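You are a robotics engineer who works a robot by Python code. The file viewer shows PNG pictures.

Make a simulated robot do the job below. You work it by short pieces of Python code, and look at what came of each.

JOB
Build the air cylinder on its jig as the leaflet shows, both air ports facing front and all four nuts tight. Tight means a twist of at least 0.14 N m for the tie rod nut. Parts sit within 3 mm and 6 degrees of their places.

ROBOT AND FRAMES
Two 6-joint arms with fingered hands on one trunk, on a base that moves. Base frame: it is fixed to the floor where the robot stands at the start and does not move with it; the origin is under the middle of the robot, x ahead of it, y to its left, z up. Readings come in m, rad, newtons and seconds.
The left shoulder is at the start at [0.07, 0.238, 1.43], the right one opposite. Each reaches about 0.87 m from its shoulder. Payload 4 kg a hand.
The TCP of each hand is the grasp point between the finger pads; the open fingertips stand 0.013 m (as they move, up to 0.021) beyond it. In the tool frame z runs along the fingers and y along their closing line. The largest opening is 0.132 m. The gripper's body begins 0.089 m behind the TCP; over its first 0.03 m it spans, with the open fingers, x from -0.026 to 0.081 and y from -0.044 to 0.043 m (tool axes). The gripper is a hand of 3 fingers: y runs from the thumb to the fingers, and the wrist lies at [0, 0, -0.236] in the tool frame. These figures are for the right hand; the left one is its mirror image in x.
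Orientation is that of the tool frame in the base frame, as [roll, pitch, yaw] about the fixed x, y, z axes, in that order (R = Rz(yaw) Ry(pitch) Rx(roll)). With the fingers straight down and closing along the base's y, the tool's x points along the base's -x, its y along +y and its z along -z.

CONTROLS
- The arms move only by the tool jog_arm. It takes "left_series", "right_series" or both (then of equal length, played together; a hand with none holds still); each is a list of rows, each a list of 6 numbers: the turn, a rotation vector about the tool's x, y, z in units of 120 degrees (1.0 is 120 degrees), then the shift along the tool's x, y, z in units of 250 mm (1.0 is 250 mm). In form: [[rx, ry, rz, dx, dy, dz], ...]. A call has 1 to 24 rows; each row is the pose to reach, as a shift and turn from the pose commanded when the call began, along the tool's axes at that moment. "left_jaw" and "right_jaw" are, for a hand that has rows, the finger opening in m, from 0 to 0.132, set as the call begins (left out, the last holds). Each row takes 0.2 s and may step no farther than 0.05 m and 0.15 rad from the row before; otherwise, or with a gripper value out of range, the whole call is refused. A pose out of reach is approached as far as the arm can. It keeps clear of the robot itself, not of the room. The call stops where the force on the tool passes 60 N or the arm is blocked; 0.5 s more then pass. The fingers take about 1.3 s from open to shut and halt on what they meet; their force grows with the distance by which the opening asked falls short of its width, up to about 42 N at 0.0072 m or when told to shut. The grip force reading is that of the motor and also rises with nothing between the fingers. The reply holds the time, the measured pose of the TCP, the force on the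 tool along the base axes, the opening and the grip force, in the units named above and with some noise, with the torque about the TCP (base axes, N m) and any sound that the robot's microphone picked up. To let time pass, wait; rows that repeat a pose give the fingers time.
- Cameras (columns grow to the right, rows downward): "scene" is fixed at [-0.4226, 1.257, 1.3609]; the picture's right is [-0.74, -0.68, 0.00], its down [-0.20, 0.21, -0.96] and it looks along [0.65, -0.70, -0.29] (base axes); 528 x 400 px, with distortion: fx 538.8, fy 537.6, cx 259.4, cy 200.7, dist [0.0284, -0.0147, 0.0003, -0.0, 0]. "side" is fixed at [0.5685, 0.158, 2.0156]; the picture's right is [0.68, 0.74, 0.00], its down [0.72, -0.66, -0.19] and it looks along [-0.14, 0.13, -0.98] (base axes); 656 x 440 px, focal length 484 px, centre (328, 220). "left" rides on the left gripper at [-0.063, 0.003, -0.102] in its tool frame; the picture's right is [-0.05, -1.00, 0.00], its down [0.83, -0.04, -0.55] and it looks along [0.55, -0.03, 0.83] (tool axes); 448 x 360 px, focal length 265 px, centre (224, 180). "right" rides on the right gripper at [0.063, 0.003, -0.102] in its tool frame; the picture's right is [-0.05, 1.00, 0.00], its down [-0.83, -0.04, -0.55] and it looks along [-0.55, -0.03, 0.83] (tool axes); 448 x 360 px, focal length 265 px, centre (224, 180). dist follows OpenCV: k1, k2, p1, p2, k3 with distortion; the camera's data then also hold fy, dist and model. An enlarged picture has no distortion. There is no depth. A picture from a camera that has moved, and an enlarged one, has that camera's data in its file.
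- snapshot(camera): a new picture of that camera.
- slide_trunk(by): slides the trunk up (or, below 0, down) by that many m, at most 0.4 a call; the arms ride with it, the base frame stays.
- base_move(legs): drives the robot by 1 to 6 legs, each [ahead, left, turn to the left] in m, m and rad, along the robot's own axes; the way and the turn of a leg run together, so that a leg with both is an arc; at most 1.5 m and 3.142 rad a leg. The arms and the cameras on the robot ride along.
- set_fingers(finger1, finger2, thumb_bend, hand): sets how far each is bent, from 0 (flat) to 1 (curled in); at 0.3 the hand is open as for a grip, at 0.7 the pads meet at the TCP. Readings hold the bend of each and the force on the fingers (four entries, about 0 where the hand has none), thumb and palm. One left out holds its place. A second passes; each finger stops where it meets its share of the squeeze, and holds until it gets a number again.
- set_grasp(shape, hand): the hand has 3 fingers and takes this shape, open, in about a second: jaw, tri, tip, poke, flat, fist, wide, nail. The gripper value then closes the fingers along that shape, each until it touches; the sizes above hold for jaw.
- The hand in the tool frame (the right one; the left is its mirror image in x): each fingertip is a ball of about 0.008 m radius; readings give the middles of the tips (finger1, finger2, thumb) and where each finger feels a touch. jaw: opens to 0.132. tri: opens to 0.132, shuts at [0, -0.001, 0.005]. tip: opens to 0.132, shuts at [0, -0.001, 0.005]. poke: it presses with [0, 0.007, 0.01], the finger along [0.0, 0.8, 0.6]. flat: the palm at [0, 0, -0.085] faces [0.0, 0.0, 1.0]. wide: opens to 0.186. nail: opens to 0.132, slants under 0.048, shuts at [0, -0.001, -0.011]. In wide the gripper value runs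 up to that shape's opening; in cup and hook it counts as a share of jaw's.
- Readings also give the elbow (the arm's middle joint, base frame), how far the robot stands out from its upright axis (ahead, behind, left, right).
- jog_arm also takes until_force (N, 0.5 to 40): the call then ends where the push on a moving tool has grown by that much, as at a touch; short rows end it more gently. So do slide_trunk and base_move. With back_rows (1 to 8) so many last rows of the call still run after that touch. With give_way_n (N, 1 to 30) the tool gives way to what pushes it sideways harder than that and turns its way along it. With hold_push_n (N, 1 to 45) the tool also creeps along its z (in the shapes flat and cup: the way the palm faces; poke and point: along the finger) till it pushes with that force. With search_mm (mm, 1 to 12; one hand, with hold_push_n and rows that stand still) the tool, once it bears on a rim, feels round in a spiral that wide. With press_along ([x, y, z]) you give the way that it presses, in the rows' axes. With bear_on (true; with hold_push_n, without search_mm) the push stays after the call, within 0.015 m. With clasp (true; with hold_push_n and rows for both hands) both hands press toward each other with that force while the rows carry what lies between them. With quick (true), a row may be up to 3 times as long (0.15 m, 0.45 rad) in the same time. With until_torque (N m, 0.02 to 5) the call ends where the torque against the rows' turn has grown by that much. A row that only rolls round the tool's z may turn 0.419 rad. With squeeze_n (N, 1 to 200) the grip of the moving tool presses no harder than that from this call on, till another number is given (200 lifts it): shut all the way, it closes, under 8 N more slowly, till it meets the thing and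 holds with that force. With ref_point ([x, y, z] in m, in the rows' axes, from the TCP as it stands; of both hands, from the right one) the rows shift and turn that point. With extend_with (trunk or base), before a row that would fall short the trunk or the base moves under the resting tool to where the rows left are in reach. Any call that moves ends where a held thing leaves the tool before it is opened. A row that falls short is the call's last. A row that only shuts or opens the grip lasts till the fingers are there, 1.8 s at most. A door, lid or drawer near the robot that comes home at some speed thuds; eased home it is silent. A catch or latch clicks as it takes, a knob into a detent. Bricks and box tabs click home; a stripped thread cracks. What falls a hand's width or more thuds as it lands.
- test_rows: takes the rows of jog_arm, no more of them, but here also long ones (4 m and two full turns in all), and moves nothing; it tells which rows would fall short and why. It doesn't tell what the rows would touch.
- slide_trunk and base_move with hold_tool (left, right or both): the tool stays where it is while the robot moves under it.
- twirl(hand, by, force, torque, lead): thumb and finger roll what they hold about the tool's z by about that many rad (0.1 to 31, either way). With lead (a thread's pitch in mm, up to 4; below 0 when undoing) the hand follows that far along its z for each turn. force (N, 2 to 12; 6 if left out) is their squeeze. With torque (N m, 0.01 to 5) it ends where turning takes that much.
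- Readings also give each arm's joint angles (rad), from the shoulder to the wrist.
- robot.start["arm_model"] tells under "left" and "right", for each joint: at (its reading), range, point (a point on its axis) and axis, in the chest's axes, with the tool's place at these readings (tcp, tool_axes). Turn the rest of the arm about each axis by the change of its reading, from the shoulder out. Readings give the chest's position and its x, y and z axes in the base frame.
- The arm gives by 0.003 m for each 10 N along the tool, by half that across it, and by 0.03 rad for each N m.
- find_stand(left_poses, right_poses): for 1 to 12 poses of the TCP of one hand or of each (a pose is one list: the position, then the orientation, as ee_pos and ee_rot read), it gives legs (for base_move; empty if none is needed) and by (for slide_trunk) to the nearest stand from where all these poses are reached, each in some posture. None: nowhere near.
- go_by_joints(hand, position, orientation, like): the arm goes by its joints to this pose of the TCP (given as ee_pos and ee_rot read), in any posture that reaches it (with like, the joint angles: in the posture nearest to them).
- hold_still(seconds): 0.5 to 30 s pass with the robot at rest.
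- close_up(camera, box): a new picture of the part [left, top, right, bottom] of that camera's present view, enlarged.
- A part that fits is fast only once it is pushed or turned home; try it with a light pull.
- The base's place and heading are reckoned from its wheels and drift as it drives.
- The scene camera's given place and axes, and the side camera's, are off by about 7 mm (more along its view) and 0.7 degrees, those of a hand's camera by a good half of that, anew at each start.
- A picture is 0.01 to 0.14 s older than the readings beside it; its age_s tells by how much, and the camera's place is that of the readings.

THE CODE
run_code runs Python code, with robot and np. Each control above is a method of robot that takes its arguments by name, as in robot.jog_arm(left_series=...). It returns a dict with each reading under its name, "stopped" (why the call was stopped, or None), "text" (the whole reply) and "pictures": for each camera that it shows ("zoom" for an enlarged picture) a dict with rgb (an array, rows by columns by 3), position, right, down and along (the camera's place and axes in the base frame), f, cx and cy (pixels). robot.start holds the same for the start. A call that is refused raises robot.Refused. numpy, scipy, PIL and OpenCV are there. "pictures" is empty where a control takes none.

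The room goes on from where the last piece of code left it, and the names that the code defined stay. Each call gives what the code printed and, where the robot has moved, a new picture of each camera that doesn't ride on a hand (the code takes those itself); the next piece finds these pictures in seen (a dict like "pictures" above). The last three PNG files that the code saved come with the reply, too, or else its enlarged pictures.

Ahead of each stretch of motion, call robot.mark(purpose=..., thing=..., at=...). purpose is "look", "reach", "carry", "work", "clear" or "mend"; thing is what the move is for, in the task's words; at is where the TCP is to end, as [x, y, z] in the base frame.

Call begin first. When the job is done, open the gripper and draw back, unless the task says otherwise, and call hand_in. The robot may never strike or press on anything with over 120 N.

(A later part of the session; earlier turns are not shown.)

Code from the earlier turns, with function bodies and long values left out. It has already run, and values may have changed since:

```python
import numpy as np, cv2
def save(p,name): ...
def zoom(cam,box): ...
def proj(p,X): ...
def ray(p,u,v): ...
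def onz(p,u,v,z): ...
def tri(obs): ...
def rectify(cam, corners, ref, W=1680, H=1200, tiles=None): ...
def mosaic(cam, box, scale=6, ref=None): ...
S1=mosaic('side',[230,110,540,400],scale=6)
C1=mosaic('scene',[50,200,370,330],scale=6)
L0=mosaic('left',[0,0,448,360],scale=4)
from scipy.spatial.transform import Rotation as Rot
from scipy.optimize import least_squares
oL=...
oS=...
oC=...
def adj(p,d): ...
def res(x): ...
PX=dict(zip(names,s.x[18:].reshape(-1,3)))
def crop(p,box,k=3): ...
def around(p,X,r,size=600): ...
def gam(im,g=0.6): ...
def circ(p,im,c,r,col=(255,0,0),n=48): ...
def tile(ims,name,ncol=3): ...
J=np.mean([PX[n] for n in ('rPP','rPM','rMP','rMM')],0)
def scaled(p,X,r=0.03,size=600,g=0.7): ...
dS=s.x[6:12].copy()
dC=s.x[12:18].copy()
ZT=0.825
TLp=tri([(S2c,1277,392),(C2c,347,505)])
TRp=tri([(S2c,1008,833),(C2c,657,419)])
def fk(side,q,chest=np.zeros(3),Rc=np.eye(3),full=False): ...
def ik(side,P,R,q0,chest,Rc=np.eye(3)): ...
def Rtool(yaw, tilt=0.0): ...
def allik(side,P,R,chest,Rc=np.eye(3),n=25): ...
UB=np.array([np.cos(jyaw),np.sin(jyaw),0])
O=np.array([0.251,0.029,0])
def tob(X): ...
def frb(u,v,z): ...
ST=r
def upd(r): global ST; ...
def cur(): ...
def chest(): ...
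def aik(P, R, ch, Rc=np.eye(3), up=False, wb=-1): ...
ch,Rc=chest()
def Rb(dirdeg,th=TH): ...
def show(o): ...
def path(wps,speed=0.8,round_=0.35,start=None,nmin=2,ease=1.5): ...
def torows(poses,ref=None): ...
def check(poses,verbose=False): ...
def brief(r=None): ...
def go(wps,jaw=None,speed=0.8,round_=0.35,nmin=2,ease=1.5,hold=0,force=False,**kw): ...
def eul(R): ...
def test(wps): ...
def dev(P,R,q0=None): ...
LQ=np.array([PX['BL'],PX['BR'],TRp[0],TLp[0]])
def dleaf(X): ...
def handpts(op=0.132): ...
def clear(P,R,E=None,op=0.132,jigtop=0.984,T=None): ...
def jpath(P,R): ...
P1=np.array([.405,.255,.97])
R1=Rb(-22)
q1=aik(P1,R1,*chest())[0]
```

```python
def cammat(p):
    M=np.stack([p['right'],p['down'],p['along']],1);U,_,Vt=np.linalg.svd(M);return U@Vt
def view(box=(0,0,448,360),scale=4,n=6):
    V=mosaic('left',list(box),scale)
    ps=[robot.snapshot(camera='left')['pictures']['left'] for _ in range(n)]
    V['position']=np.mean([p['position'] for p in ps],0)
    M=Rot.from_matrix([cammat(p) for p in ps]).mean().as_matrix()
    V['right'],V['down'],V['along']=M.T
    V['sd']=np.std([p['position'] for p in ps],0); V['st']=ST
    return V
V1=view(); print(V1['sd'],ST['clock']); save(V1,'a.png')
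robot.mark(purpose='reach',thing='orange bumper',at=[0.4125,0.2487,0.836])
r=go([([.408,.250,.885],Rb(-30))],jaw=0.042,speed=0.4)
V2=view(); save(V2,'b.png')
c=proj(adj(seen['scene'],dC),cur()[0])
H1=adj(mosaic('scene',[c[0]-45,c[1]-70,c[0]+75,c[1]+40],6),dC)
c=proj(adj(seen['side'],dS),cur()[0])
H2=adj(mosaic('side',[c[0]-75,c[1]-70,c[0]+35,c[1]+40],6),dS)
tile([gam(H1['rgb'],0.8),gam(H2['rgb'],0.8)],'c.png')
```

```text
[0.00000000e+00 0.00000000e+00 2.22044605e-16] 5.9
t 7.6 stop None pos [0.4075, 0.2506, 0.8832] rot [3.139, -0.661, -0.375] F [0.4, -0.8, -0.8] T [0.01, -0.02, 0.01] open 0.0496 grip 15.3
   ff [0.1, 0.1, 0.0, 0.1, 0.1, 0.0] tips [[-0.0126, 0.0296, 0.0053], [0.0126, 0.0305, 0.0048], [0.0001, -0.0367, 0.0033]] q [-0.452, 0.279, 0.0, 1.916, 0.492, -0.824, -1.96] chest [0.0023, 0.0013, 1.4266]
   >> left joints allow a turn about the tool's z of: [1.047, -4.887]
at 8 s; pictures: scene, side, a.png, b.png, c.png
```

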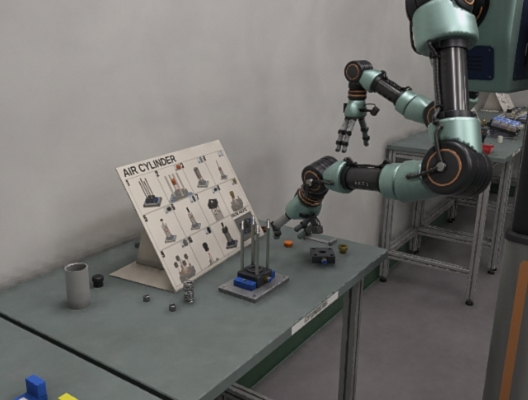

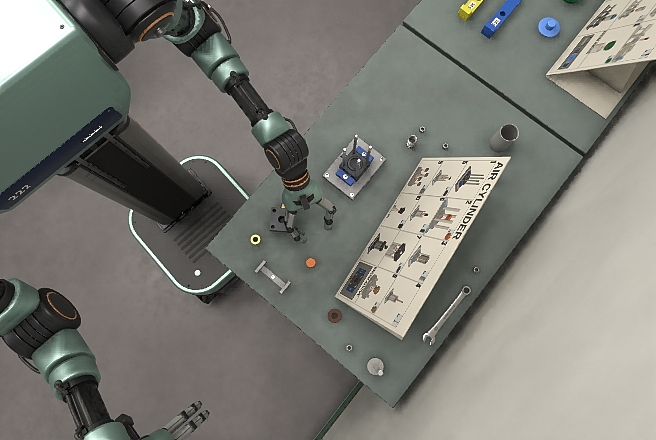

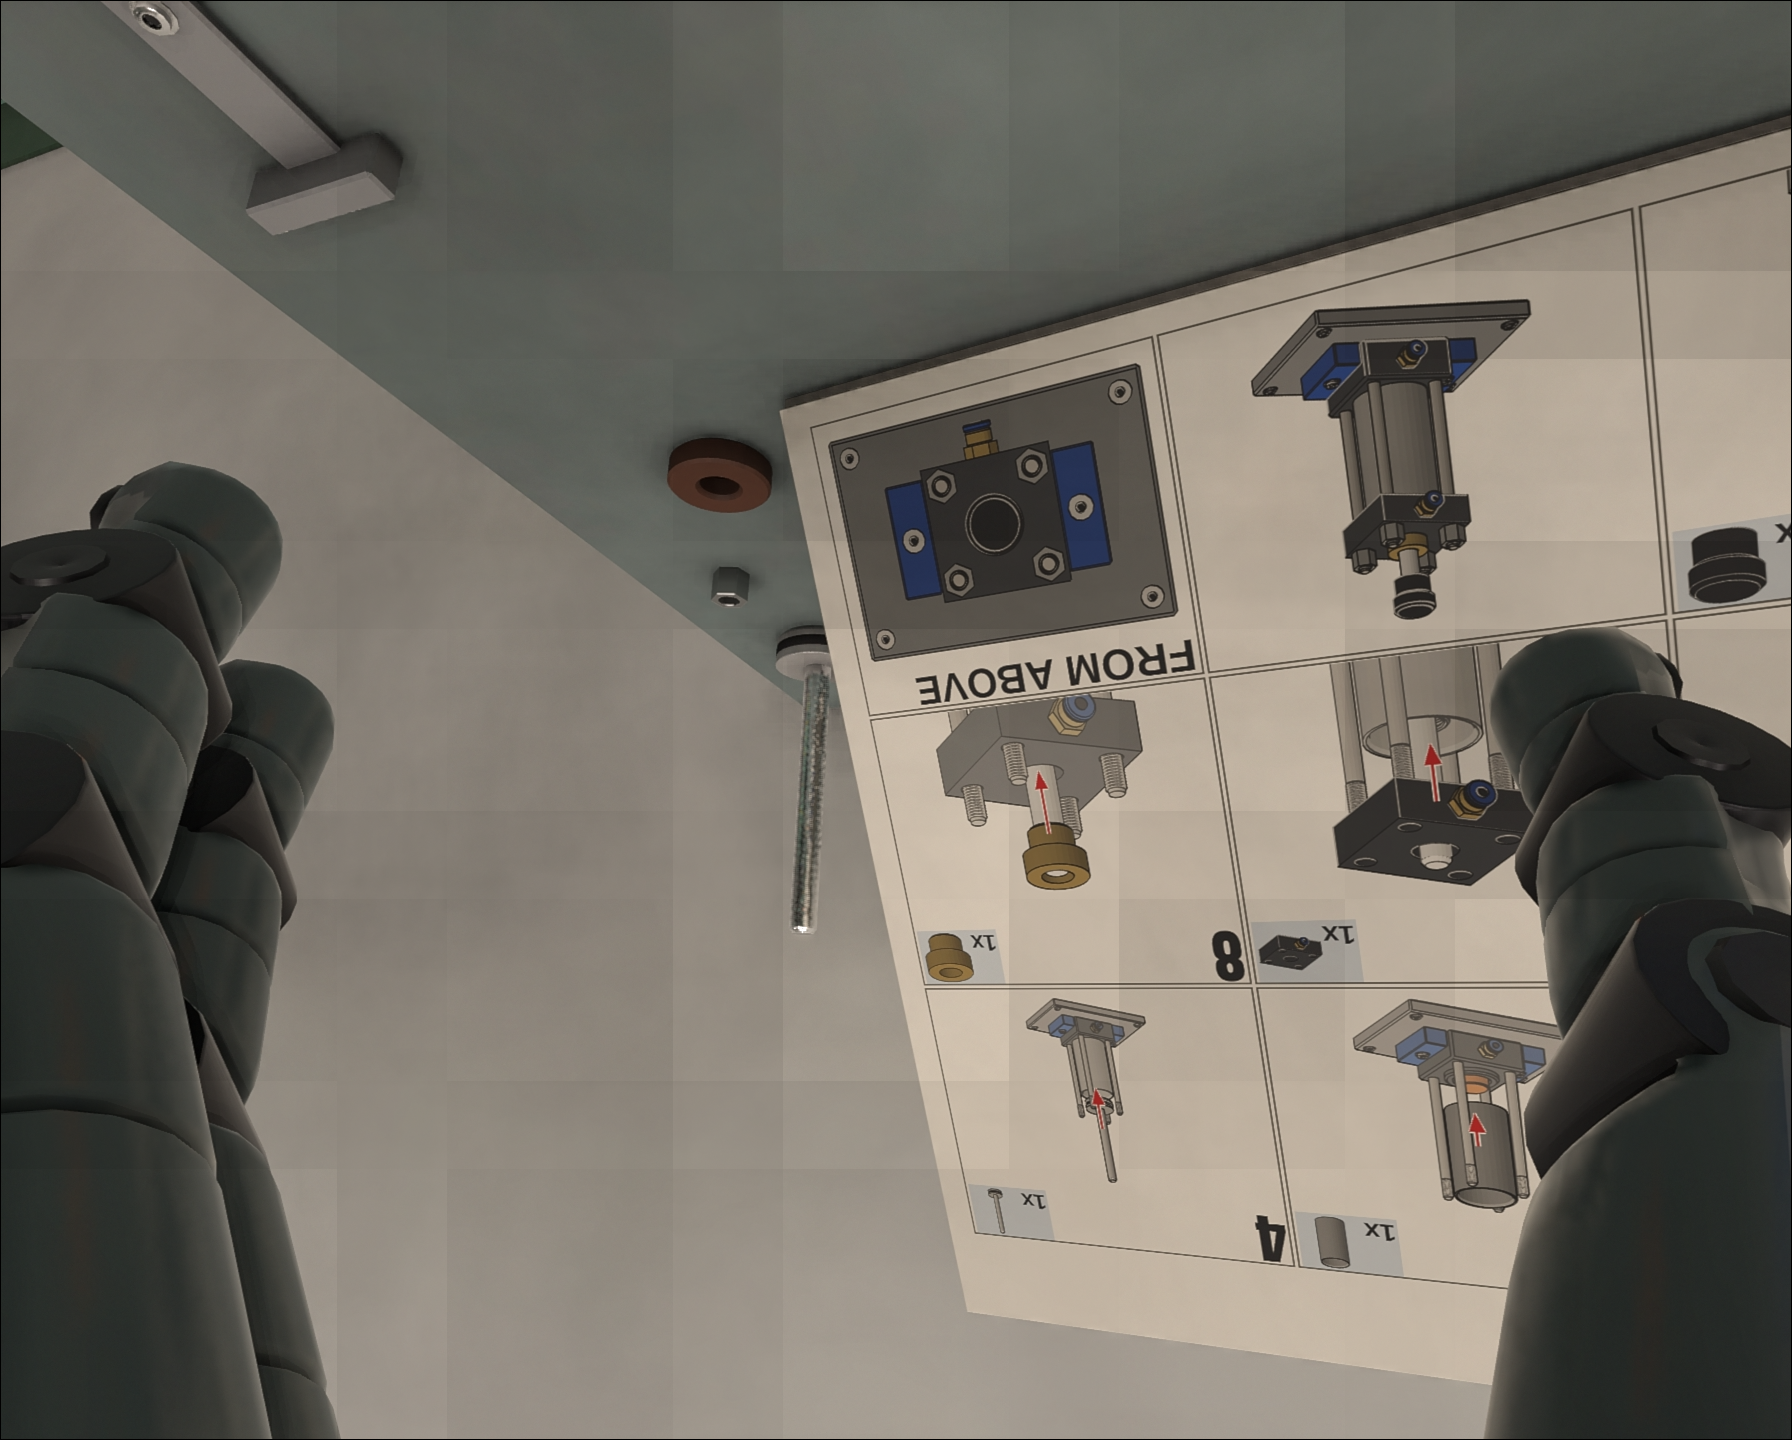

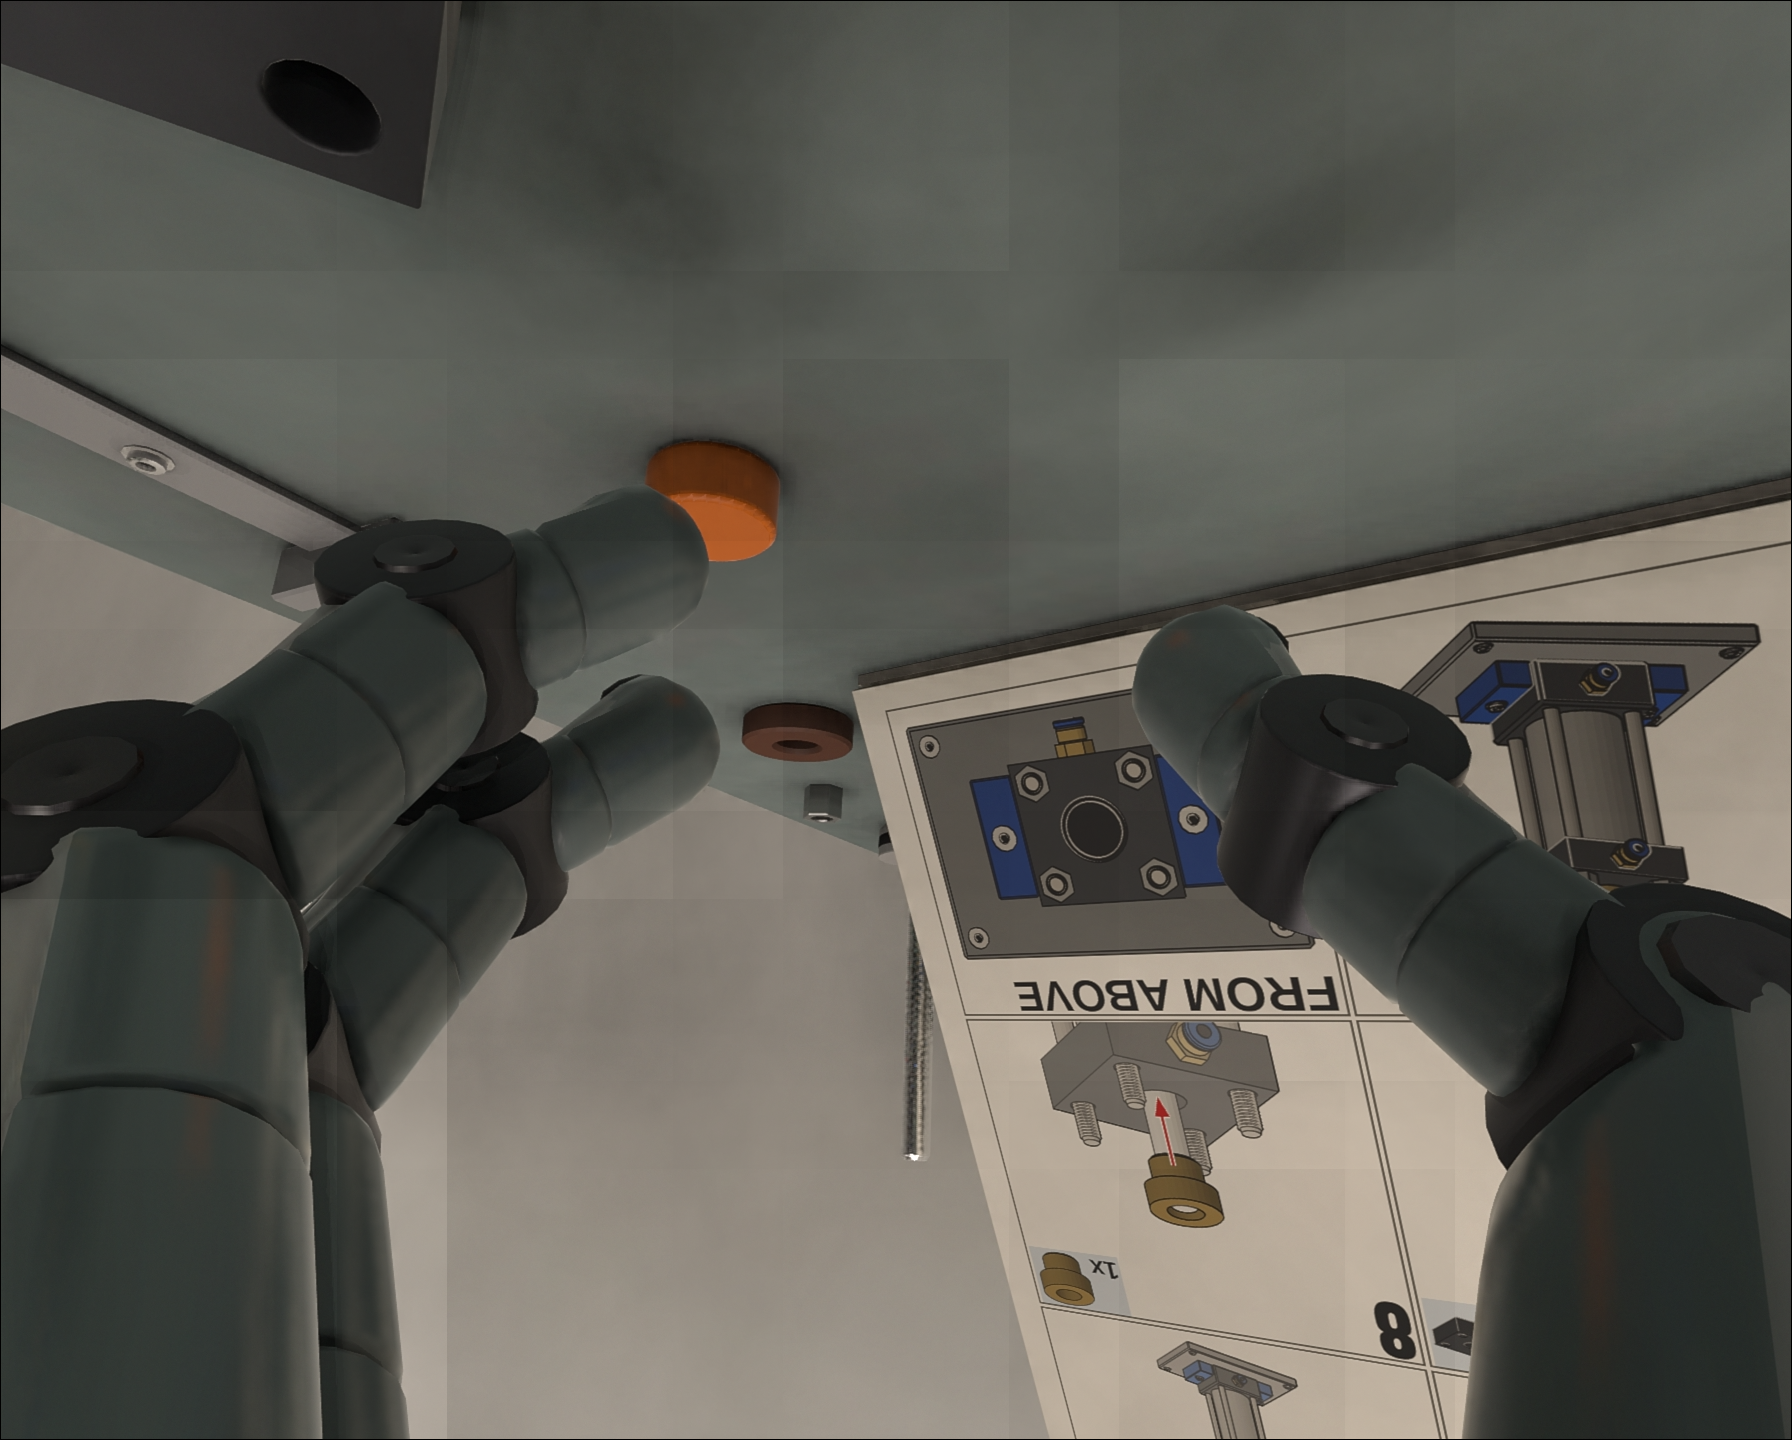

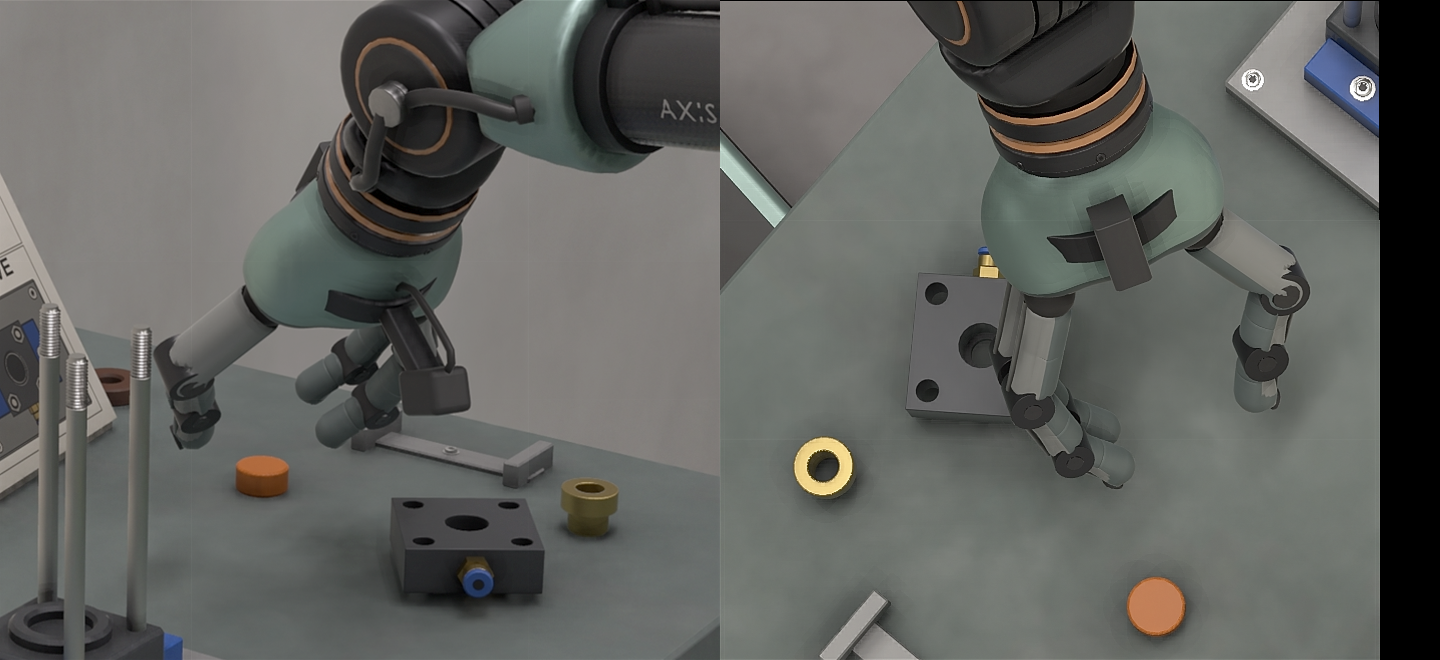

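```python
r=robot.snapshot(camera='side'); print(r['text']); print([k for k in r.keys()])
S3=adj(mosaic('side',[230,110,540,400],scale=6),dS)
a=cv2.resize(S1['rgb'],None,fx=.5,fy=.5,interpolation=cv2.INTER_AREA);b=cv2.resize(S3['rgb'],None,fx=.5,fy=.5,interpolation=cv2.INTER_AREA)
tile([a,b],'a.png')
def blob(p,X,r,fn):
    q=around(p,X,r,300);m=fn(q['rgb'].astype(float)).astype(np.uint8)
    n,lab,stt,cen=cv2.connectedComponentsWithStats(m)
    k=1+np.argmax(stt[1:,4]);return q,cen[k],stt[k]
isor=lambda im:(im[...,0]>1.5*im[...,1])&(im[...,0]>150)
q,c,_=blob(S3,onz(H2,1156-720,606,0.835),0.03,isor); BU=onz(q,*c,0.8355);print(BU,tob(BU))
P,R=cur()
def intool(p,u,v,x):
    o=R.T@(p['position']-P);d=R.T@ray(p,u,v);return o+d*(x-o[0])/d[0]
for n,uv,x in (('f1 dist joint',(414,551),-0.0126-0.011),('f1 mid joint',(66,772),-0.0126-0.012),('f1 tip',(633,563),-0.0126),('f2 tip',(657,737),0.0126),('th tip',(1205,675),0),('th dist',(1366,720),-0.011),('th mid',(1740,965),-0.012)):
    print(n,intool(V2,*uv,x).round(4))
for n,uv,x in (('f2 dist',(1074-720,463),0.0126+0.011),('f2 mid',(1033-720,410),0.0126+0.012),('th dist',(1268-720,360),0.011),('th mid',(1292-720,291),0.012),('th base',(1207-720,236),0.0),('f2 base',(1050-720,300),0.0126)):
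    print(n,intool(H2,*uv,x).round(4))
```

```text
taken
['stopped', 'text', 'taken', 'pictures']
[0.45389386 0.19860777 0.8355    ] [0.22465018 0.13951706 0.8355    ]
f1 dist joint [-0.0236  0.0398 -0.0199]
f1 mid joint [-0.0246  0.0468 -0.0526]
f1 tip [-0.0126  0.0273  0.0025]
f2 tip [0.0126 0.0273 0.0063]
th tip [ 0.     -0.0377  0.0059]
th dist [-0.011  -0.0441 -0.0197]
th mid [-0.012  -0.0583 -0.05  ]
f2 dist [ 0.0236  0.0414 -0.0185]
f2 mid [ 0.0246  0.0486 -0.0526]
th dist [ 0.011  -0.0435 -0.0219]
th mid [ 0.012  -0.06   -0.0521]
th base [ 0.     -0.0361 -0.0826]
f2 base [ 0.0126  0.0281 -0.0905]
at 8 s; pictures: a.png
```

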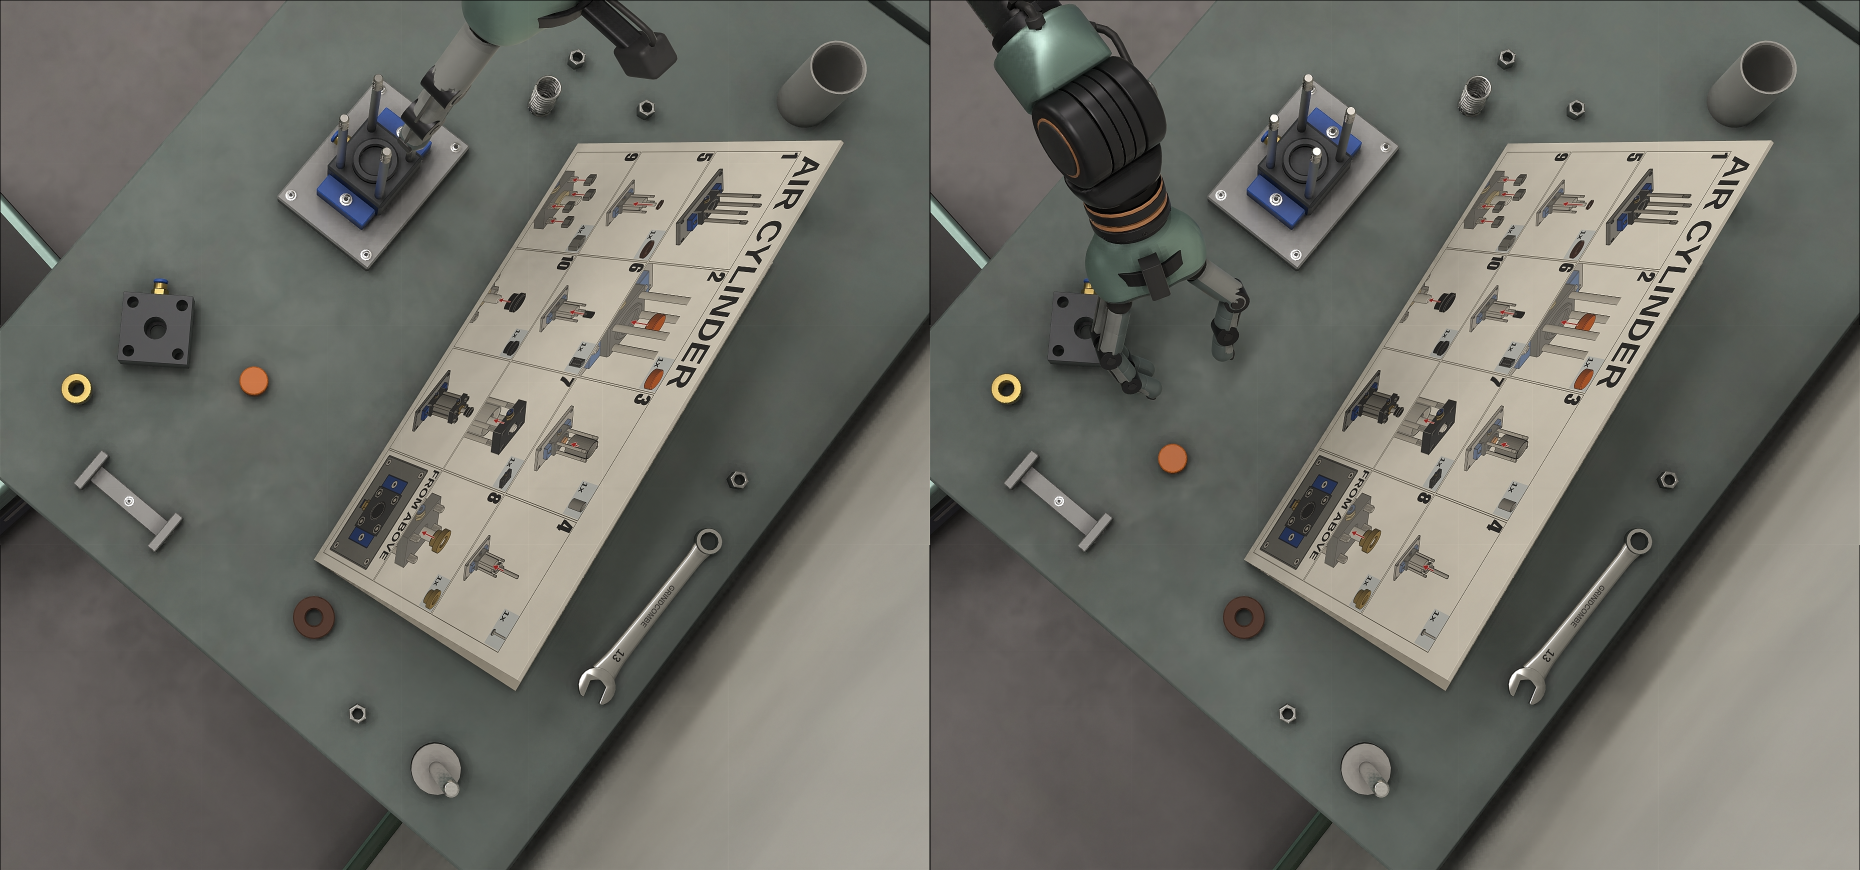

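```python
r=upd(robot.hold_still(seconds=0.5));brief();print(r['left_bend'])
V2=view(scale=2); save(V2,'a.png')
```

```text
t 8.2 stop None pos [0.4076, 0.2507, 0.8835] rot [3.137, -0.659, -0.375] F [-0.2, -0.4, -0.4] T [-0.03, 0.0, -0.01] open 0.0417 grip 0.0
   ff [0.1, 0.0, 0.0, 0.1, 0.0, 0.0] tips [[-0.0119, 0.0288, 0.0052], [0.0113, 0.0288, 0.0053], [0.0, -0.0305, 0.0033]] q [-0.452, 0.279, 0.0, 1.918, 0.49, -0.826, -1.958] chest [0.0023, 0.0012, 1.4266]
[0.58, 0.58, 0.57]
at 8 s; pictures: scene, side, a.png
```

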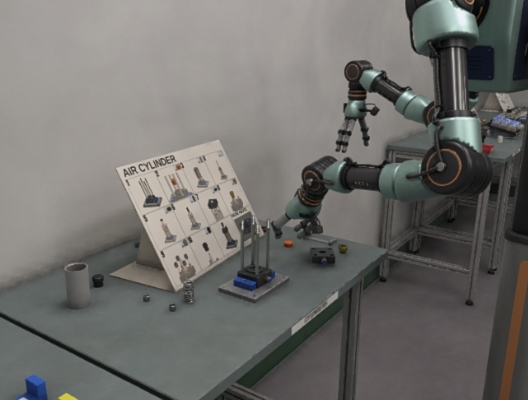

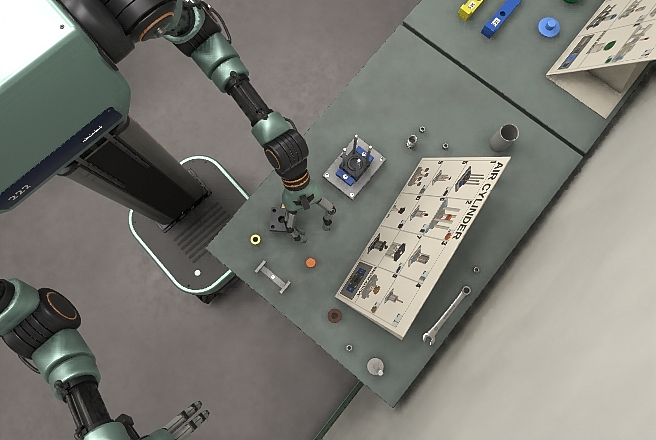

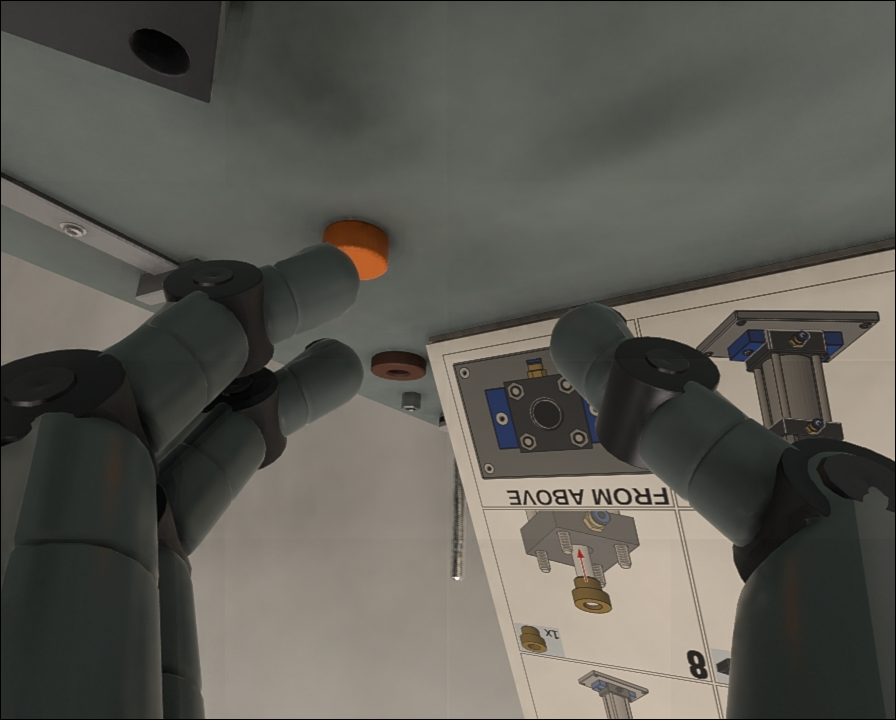

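```python
P,R=cur()
def ontip(cam,d,X,w=50,h=40,sc=6):
    p=adj(robot.snapshot(camera=cam)['pictures'][cam],d); c=proj(p,X)
    H,W=p['rgb'].shape[:2]
    x0=min(max(c[0]-w,0),W-2*w);y0=min(max(c[1]-h,0),H-2*h)
    return adj(mosaic(cam,[x0,y0,x0+2*w,y0+2*h],sc),d)
H2=ontip('side',dS,P-0.04*R[:,2],36,36)
q=crop(H2,[0,0,432,432],2);im=gam(q['rgb'],0.7).copy()
def fing(ty,thumb):
    # joints (y,z) for a tip at |y|=ty, fitted to the pictures
    if thumb:
        d=ty-0.0305; return np.array([[0.034,-0.085],[0.0565+0.35*d,-0.050-0.2*d],[0.0395+0.72*d,-0.021],[ty,0.0035]])
    d=ty-0.0288; return np.array([[0.028,-0.09],[0.0477+0.35*d,-0.0526-0.15*d],[0.0406+0.72*d,-0.019],[ty,0.005]])
for sx,sy,ty,th in ((0.012,1,0.0288,0),(-0.012,1,0.0288,0),(0,-1,0.0305,1)):
    for k,(y,z) in enumerate(fing(ty,th)):
        u,v=proj(q,P+R@np.array([sx+(0.0115 if k in(1,2) else 0),sy*y,z]));cv2.circle(im,(int(u),int(v)),3,(255,0,0),-1)
        if k==3: cv2.circle(im,(int(u),int(v)),int(0.008*q['f']/((P-q['position'])@q['along'])),(255,255,0),1)
im2=gam(V2['rgb'],0.7).copy()
for sx,sy,ty,th in ((0.012,1,0.0288,0),(-0.012,1,0.0288,0),(0,-1,0.0305,1)):
    for k,(y,z) in enumerate(fing(ty,th)):
        X=P+R@np.array([sx-(0.0115 if k in(1,2) else 0),sy*y,z]);u,v=proj(V2,X);cv2.circle(im2,(int(u),int(v)),3,(255,0,0),-1)
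        if k==3: cv2.circle(im2,(int(u),int(v)),int(0.008*V2['f']/((X-V2['position'])@V2['along'])),(255,255,0),1)
tile([im,im2],'a.png')
```

```text
at 8 s; pictures: a.png
```

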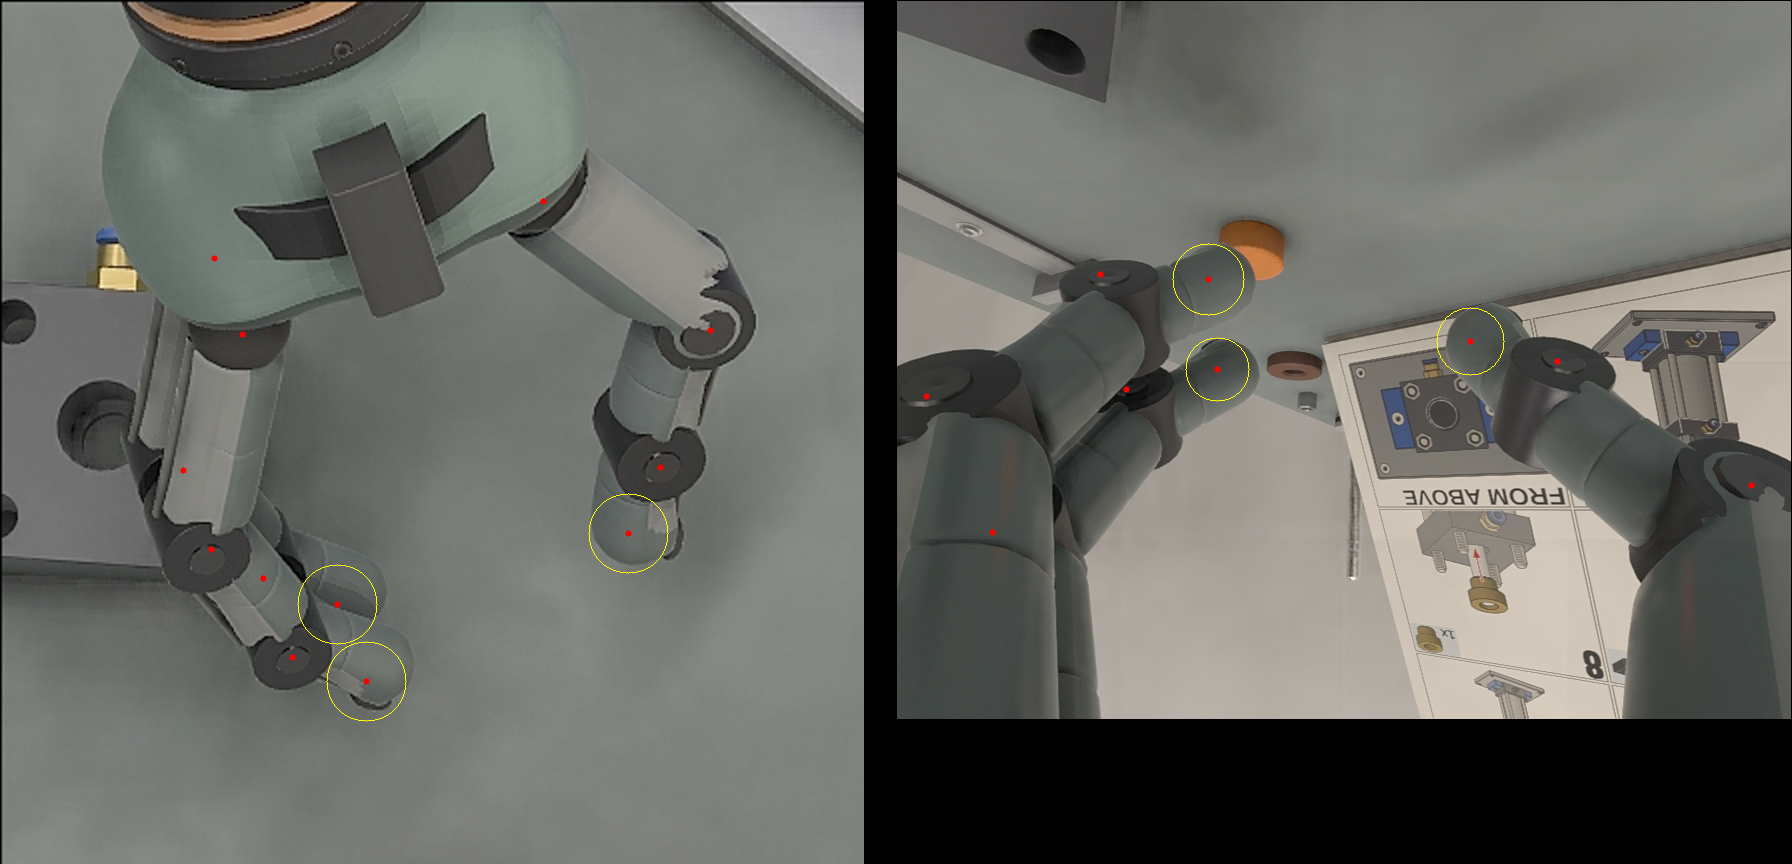

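```python
def pinchR(dirrad,th,tf,tt):
    # tool rotation with the line thumb->finger horizontal, fingers pointing toward world heading dirrad, camera underneath
    e=(tf-tt)/np.linalg.norm(tf-tt); z=np.array([0,0,1.])-e*e[2]; z/=np.linalg.norm(z); B=np.stack([np.cross(e,z),e,z],1)
    return Rtool(dirrad+np.pi,-th)@B.T
def handcloud(yf,yt,yo):
    out=[]
    for k,(sx,sy,ty,th) in enumerate(((-0.012,1,yf,0),(0,-1,yt,1),(0.012,1,yo,0))):
        jn=fing(ty,th)
        for i in range(3):
            for t in np.linspace(0,1,9):
                y,z=jn[i]+(jn[i+1]-jn[i])*t; out.append([sx,sy*y,z,[0.0105,0.009,0.0083][i],k])
    for z in (-0.088,-0.1,-0.12,-0.138):
        for x,y in [(0.028,y) for y in np.linspace(-0.044,0.044,23)]: out.append([x,y,z,0,3])
    for z in (-0.1,-0.12,-0.135):
        for y in (-0.008,0.008): out.append([0.05,y,z,0,4])
    return np.array(out)
rods=np.array([[a,b] for a in(-0.0205,0.0205) for b in (-0.0205,0.0205)])
def evalp(th,psi,off,yo=0.06):
    half=np.sqrt(0.0193**2-off**2); span=np.sqrt((2*half)**2-0.012**2)
    yf=span/2-0.0008;yt=span/2+0.0008
    tf=np.array([-0.012,yf,0.005]);tt=np.array([0,-yt,0.0035]);mid=(tf+tt)/2
    R=pinchR(psi,th,tf,tt);H=handcloud(yf,yt,yo)
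    X=(H[:,:3]-mid)@R.T+off*np.array([np.cos(psi),np.sin(psi),0])
    d=np.linalg.norm(X[:,None,:2]-rods[None],axis=2).min(1)
    d=np.hypot(np.maximum(d-0.004,0),np.maximum(X[:,2]-0.110,0))-H[:,3]
    return np.array([d[H[:,4]==k].min() for k in range(5)])
for thd in (32,35,38,42,46):
    for off in (0,0.003,0.005):
        best=max([(evalp(np.radians(thd),np.radians(p),off).min(),p) for p in range(-30,31,2)])
        print(thd,off,best[1],(1000*evalp(np.radians(thd),np.radians(best[1]),off)).round(1))
```

```text
32 0 -20 [-6.1  1.8 -7.1  0.  16.6]
32 0.003 -28 [-7.7 -2.1 -7.6  0.  13.8]
32 0.005 20 [-2.  -7.8 -8.2  3.   4.9]
35 0 -14 [-4.   3.6 -4.8  0.  10.2]
35 0.003 -22 [-6.  -1.  -5.9  0.  14. ]
35 0.005 -26 [-6.7 -2.6 -6.8  0.  16.7]
38 0 -8 [-1.8  2.4 -2.3  0.7  6.4]
38 0.003 -14 [-3.2  1.  -4.   0.   7.5]
38 0.005 -20 [-5.1 -1.8 -5.   0.   9.7]
42 0 -4 [-0.7  0.1  1.4  6.3  6.4]
42 0.003 -6 [-0.4  1.9 -0.8  3.9  4.8]
42 0.005 -10 [-1.6  0.4 -2.3  3.1  4.5]
46 0 -4 [-1.4 -0.4  5.4 13.  11.4]
46 0.003 -4 [-0.3  0.6  3.  10.   8.6]
46 0.005 -4 [0.4 1.1 1.2 7.8 6.7]
at 8 s; pictures: none, as the robot has not moved
```

```python
V2=view(scale=4)
oS.update(washer=(628,1234),nut3=(716,1427),ptop=(903,1578),TR=(1031,1381),rPP=(1351*2-1860,111*2))
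oV1=dict(H=(152,19),BR=(780,410),washer=(719,484),nut3=(729,600),ptop=(802,932),TR=(967,1311))
oV2=dict(h3=(320,107),H=(147,464),BR=(852,691),washer=(797,744),nut3=(822,818),ptop=(914,1159))
oS.pop('rPP')
HV=[(L0,oL),(V1,oV1),(V2,oV2)]
def heye(p,h,d=None):
    q=dict(p);M=cammat(p);pos=p['position']+M@h[:3];M=M@Rot.from_rotvec(h[3:6]).as_matrix()
    if d is not None:
        c=pos+M@np.array([0,0,0.12]);Rd=Rot.from_rotvec(d[3:]).as_matrix();pos=c+Rd@(pos-c)+d[:3];M=Rd@M
    q['position']=pos;q['right'],q['down'],q['along']=M.T;return q
def bundle(verbose=True):
    global HE,dS,dC,PX,DV
    names=sorted(set(oS)|set(oC)|set().union(*[set(o) for _,o in HV]))
    obs={n:[(p,*o[n]) for p,o in HV+[(S1,oS),(C1,oC)] if n in o] for n in names}
    names=[n for n in names if len(obs[n])>1]
    X0=np.array([PX[n] if n in PX else tri(obs[n])[0] for n in names]);nv=len(HV);k=18+6*nv
    def res(x):
        r=[];X=dict(zip(names,x[k:].reshape(-1,3)))
        r+=list(x[:3]/0.004)+list(x[3:6]/0.007)
        for i,(p,o) in enumerate(((S1,oS),(C1,oC))):
            d=x[6+6*i:12+6*i];q=adj(p,d);r+=list(d[:3]/0.007)+list(d[3:]/0.012)
            ns=[n for n in o if n in X];r+=list((proj(q,np.array([X[n] for n in ns]))-np.array([o[n] for n in ns])).ravel())
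        for i,(p,o) in enumerate(HV):
            d=x[18+6*i:24+6*i];q=heye(p,x[:6],d);r+=list(d[:3]/0.0003)+list(d[3:]/0.0015)
            ns=[n for n in o if n in X];r+=list((proj(q,np.array([X[n] for n in ns]))-np.array([o[n] for n in ns])).ravel()/1.2)
        for g in (['A','B','C','D'],['rPP','rPM','rMP','rMM'],['h1','h2','h3','h4','hc'],['nut1','nut2','nut3','nut4'],['E','F']):
            zz=np.array([X[n][2] for n in g]); r+=list((zz-zz.mean())/0.0003)
        return np.array(r)
    s=least_squares(res,np.r_[np.zeros(k),X0.ravel()],loss='soft_l1',x_scale=0.001)
    HE=s.x[:6];dS=s.x[6:12];dC=s.x[12:18];DV=s.x[18:k].reshape(-1,6);PX=dict(zip(names,s.x[k:].reshape(-1,3)))
    cov=np.linalg.inv(s.jac.T@s.jac)
    print('cost',s.cost,'HE',HE.round(4),'sd',np.sqrt(np.diag(cov))[:6].round(4));print(dS.round(4),dC.round(4));print(DV.round(4))
    if verbose:
        for n in names: print(n,PX[n].round(4),end='; ')
    for i,(p,o) in enumerate(HV):
        q=heye(p,HE,DV[i]);print('\n',i,{n:(proj(q,PX[n])-o[n]).round(1).tolist() for n in o if n in PX and np.abs(proj(q,PX[n])-o[n]).max()>1.5})
bundle()
S1c,C1c=adj(S1,dS),adj(C1,dC);V2c=heye(V2,HE,DV[2])
J=np.mean([PX[n] for n in ('rPP','rPM','rMP','rMM')],0);print('J',J)
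S3=ontip('side',dS,BU,20,20);q,c,_=blob(S3,BU,0.02,isor);BU=onz(q,*c,0.836);print(BU)
ims=[]
for p in (V2c,ontip('scene',dC,BU,20,20)):
    q=around(p,BU-[0,0,0.005],0.02,800);im=gam(q['rgb'],0.7).copy()
    circ(q,im,[BU[0],BU[1],0.836],0.012,(0,255,0));circ(q,im,[BU[0],BU[1],0.825],0.012,(0,0,255));ims.append(im)
tile(ims,'a.png')
```

```text
cost 29.400902319485517 HE [-0.0029  0.001   0.0025 -0.0029  0.0022  0.0026] sd [0.0009 0.003  0.0024 0.0024 0.0035 0.0032]
[-0.0008  0.0022  0.0124 -0.0105 -0.0012 -0.0003] [ 0.0012  0.0059 -0.001  -0.0129  0.0043  0.0057]
[[-0.     -0.     -0.      0.0002 -0.0002 -0.0004]
 [ 0.0005 -0.0004  0.      0.0002 -0.     -0.0006]
 [-0.0004  0.0004  0.     -0.0002 -0.0002  0.0015]]
A [0.3777 0.51   0.8365]; B [0.3949 0.3892 0.8366]; BL [0.4454 0.5916 0.828 ]; BR [0.5521 0.1855 0.8284]; C [0.3138 0.3777 0.8366]; D [0.2961 0.4988 0.8365]; E [0.3407 0.4815 0.8528]; F [0.3511 0.4064 0.8528]; H [0.414  0.1055 0.8275]; TR [0.7009 0.2184 1.0903]; bush [0.3171 0.135  0.8433]; h1 [0.3249 0.245  0.8481]; h2 [0.2952 0.2167 0.8482]; h3 [0.3532 0.2152 0.8482]; h4 [0.3233 0.1869 0.8481]; hc [0.3243 0.216  0.8481]; nut1 [0.3901 0.6436 0.8349]; nut2 [0.4632 0.6557 0.8348]; nut3 [0.6652 0.1288 0.8348]; nut4 [0.7398 0.4858 0.8349]; orange [0.4102 0.2479 0.8341]; ptop [0.7378 0.1454 0.9578]; rMM [0.328  0.4206 0.9826]; rMP [0.3225 0.4611 0.9829]; rPM [0.3688 0.4265 0.9829]; rPP [0.3632 0.4671 0.9829]; spring [0.3978 0.5941 0.8662]; tube [0.5503 0.7633 0.9076]; washer [0.586  0.154  0.8308]; 
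 0 {}

 1 {'TR': [-12.2, -0.1]}

 2 {'H': [-2.3, -0.4], 'BR': [1.6, -0.2]}
J [0.34560911 0.44382269 0.98280066]
[0.45182448 0.19745591 0.836     ]
at 8 s; pictures: a.png
```

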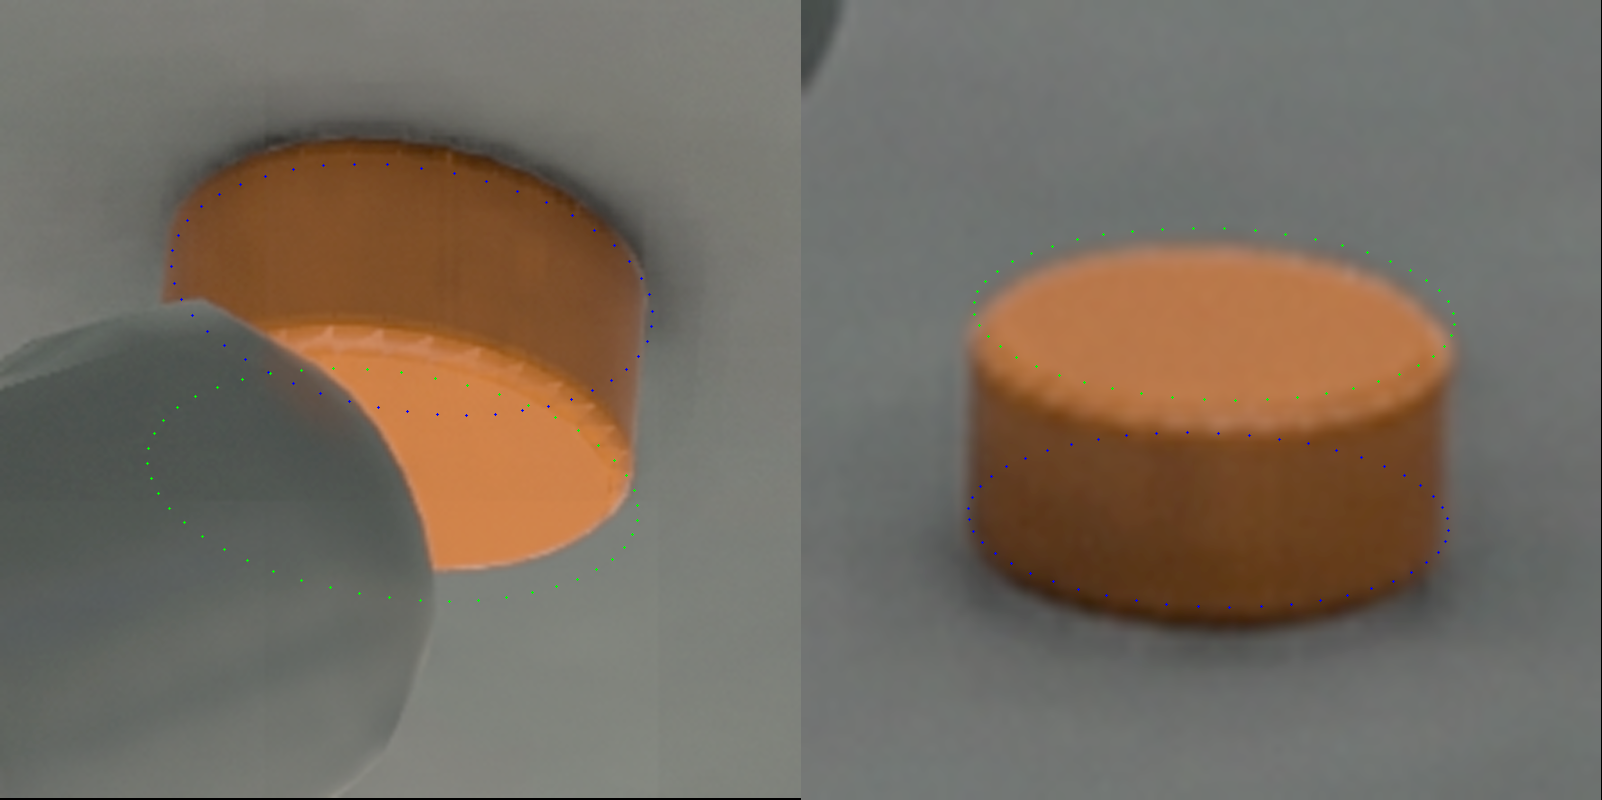

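```python
oV1.pop('TR');bundle(False)
def tippose(V):
    s_=V['st'];return np.array(s_['left_ee_pos']),Rot.from_euler('xyz',s_['left_ee_rot']).as_matrix(),np.array(s_['left_fingertips'])
def sph(q,im,X,r,col=(255,255,0)):
    a=X-q['position'];d=np.linalg.norm(a);a/=d;b=np.cross(a,[0.3,0.5,0.8]);b/=np.linalg.norm(b);c=np.cross(a,b)
    t=np.linspace(0,2*np.pi,60)[:,None];rr=r*np.sqrt(1-(r/d)**2)
    for u,v in proj(q,X-a*r*r/d+rr*(np.cos(t)*b+np.sin(t)*c)): cv2.circle(im,(int(round(u)),int(round(v))),1,col,-1)
ims=[];TQ=[]
for V in (V1,V2):
    Vc=heye(V,HE);P,R,T=tippose(V)
    for k in range(3):
        X=P+R@T[k];q=around(Vc,X,0.015,450);im=gam(q['rgb'],0.6).copy();sph(q,im,X,0.0084 if k<2 else 0.0094);ims.append(im);TQ.append(q)
tile(ims,'a.png')
P,R,T=tippose(V2);ims=[]
for cam,d in (('side',dS),('scene',dC)):
    p=ontip(cam,d,P,25,25)
    for k in range(3):
        X=P+R@T[k];q=around(p,X,0.015,450);im=gam(q['rgb'],0.6).copy();sph(q,im,X,0.0084 if k<2 else 0.0094);ims.append(im)
tile(ims,'b.png')
```

```text
cost 17.625150025799698 HE [-0.0021  0.0006  0.0025 -0.0037  0.0015  0.0003] sd [0.0009 0.0029 0.0024 0.0023 0.0034 0.003 ]
[ 0.0002 -0.0014  0.0107 -0.0072 -0.0004  0.0007] [ 0.0001  0.0044 -0.0014 -0.0121  0.0034  0.0068]
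[[-0.     -0.     -0.      0.0001 -0.0001 -0.0007]
 [ 0.0005 -0.0002 -0.     -0.0004  0.0001 -0.0004]
 [-0.0005  0.0002  0.      0.0001 -0.0003  0.0014]]

 0 {}

 1 {}

 2 {'BR': [1.8, -0.2]}
at 8 s; pictures: a.png, b.png
```

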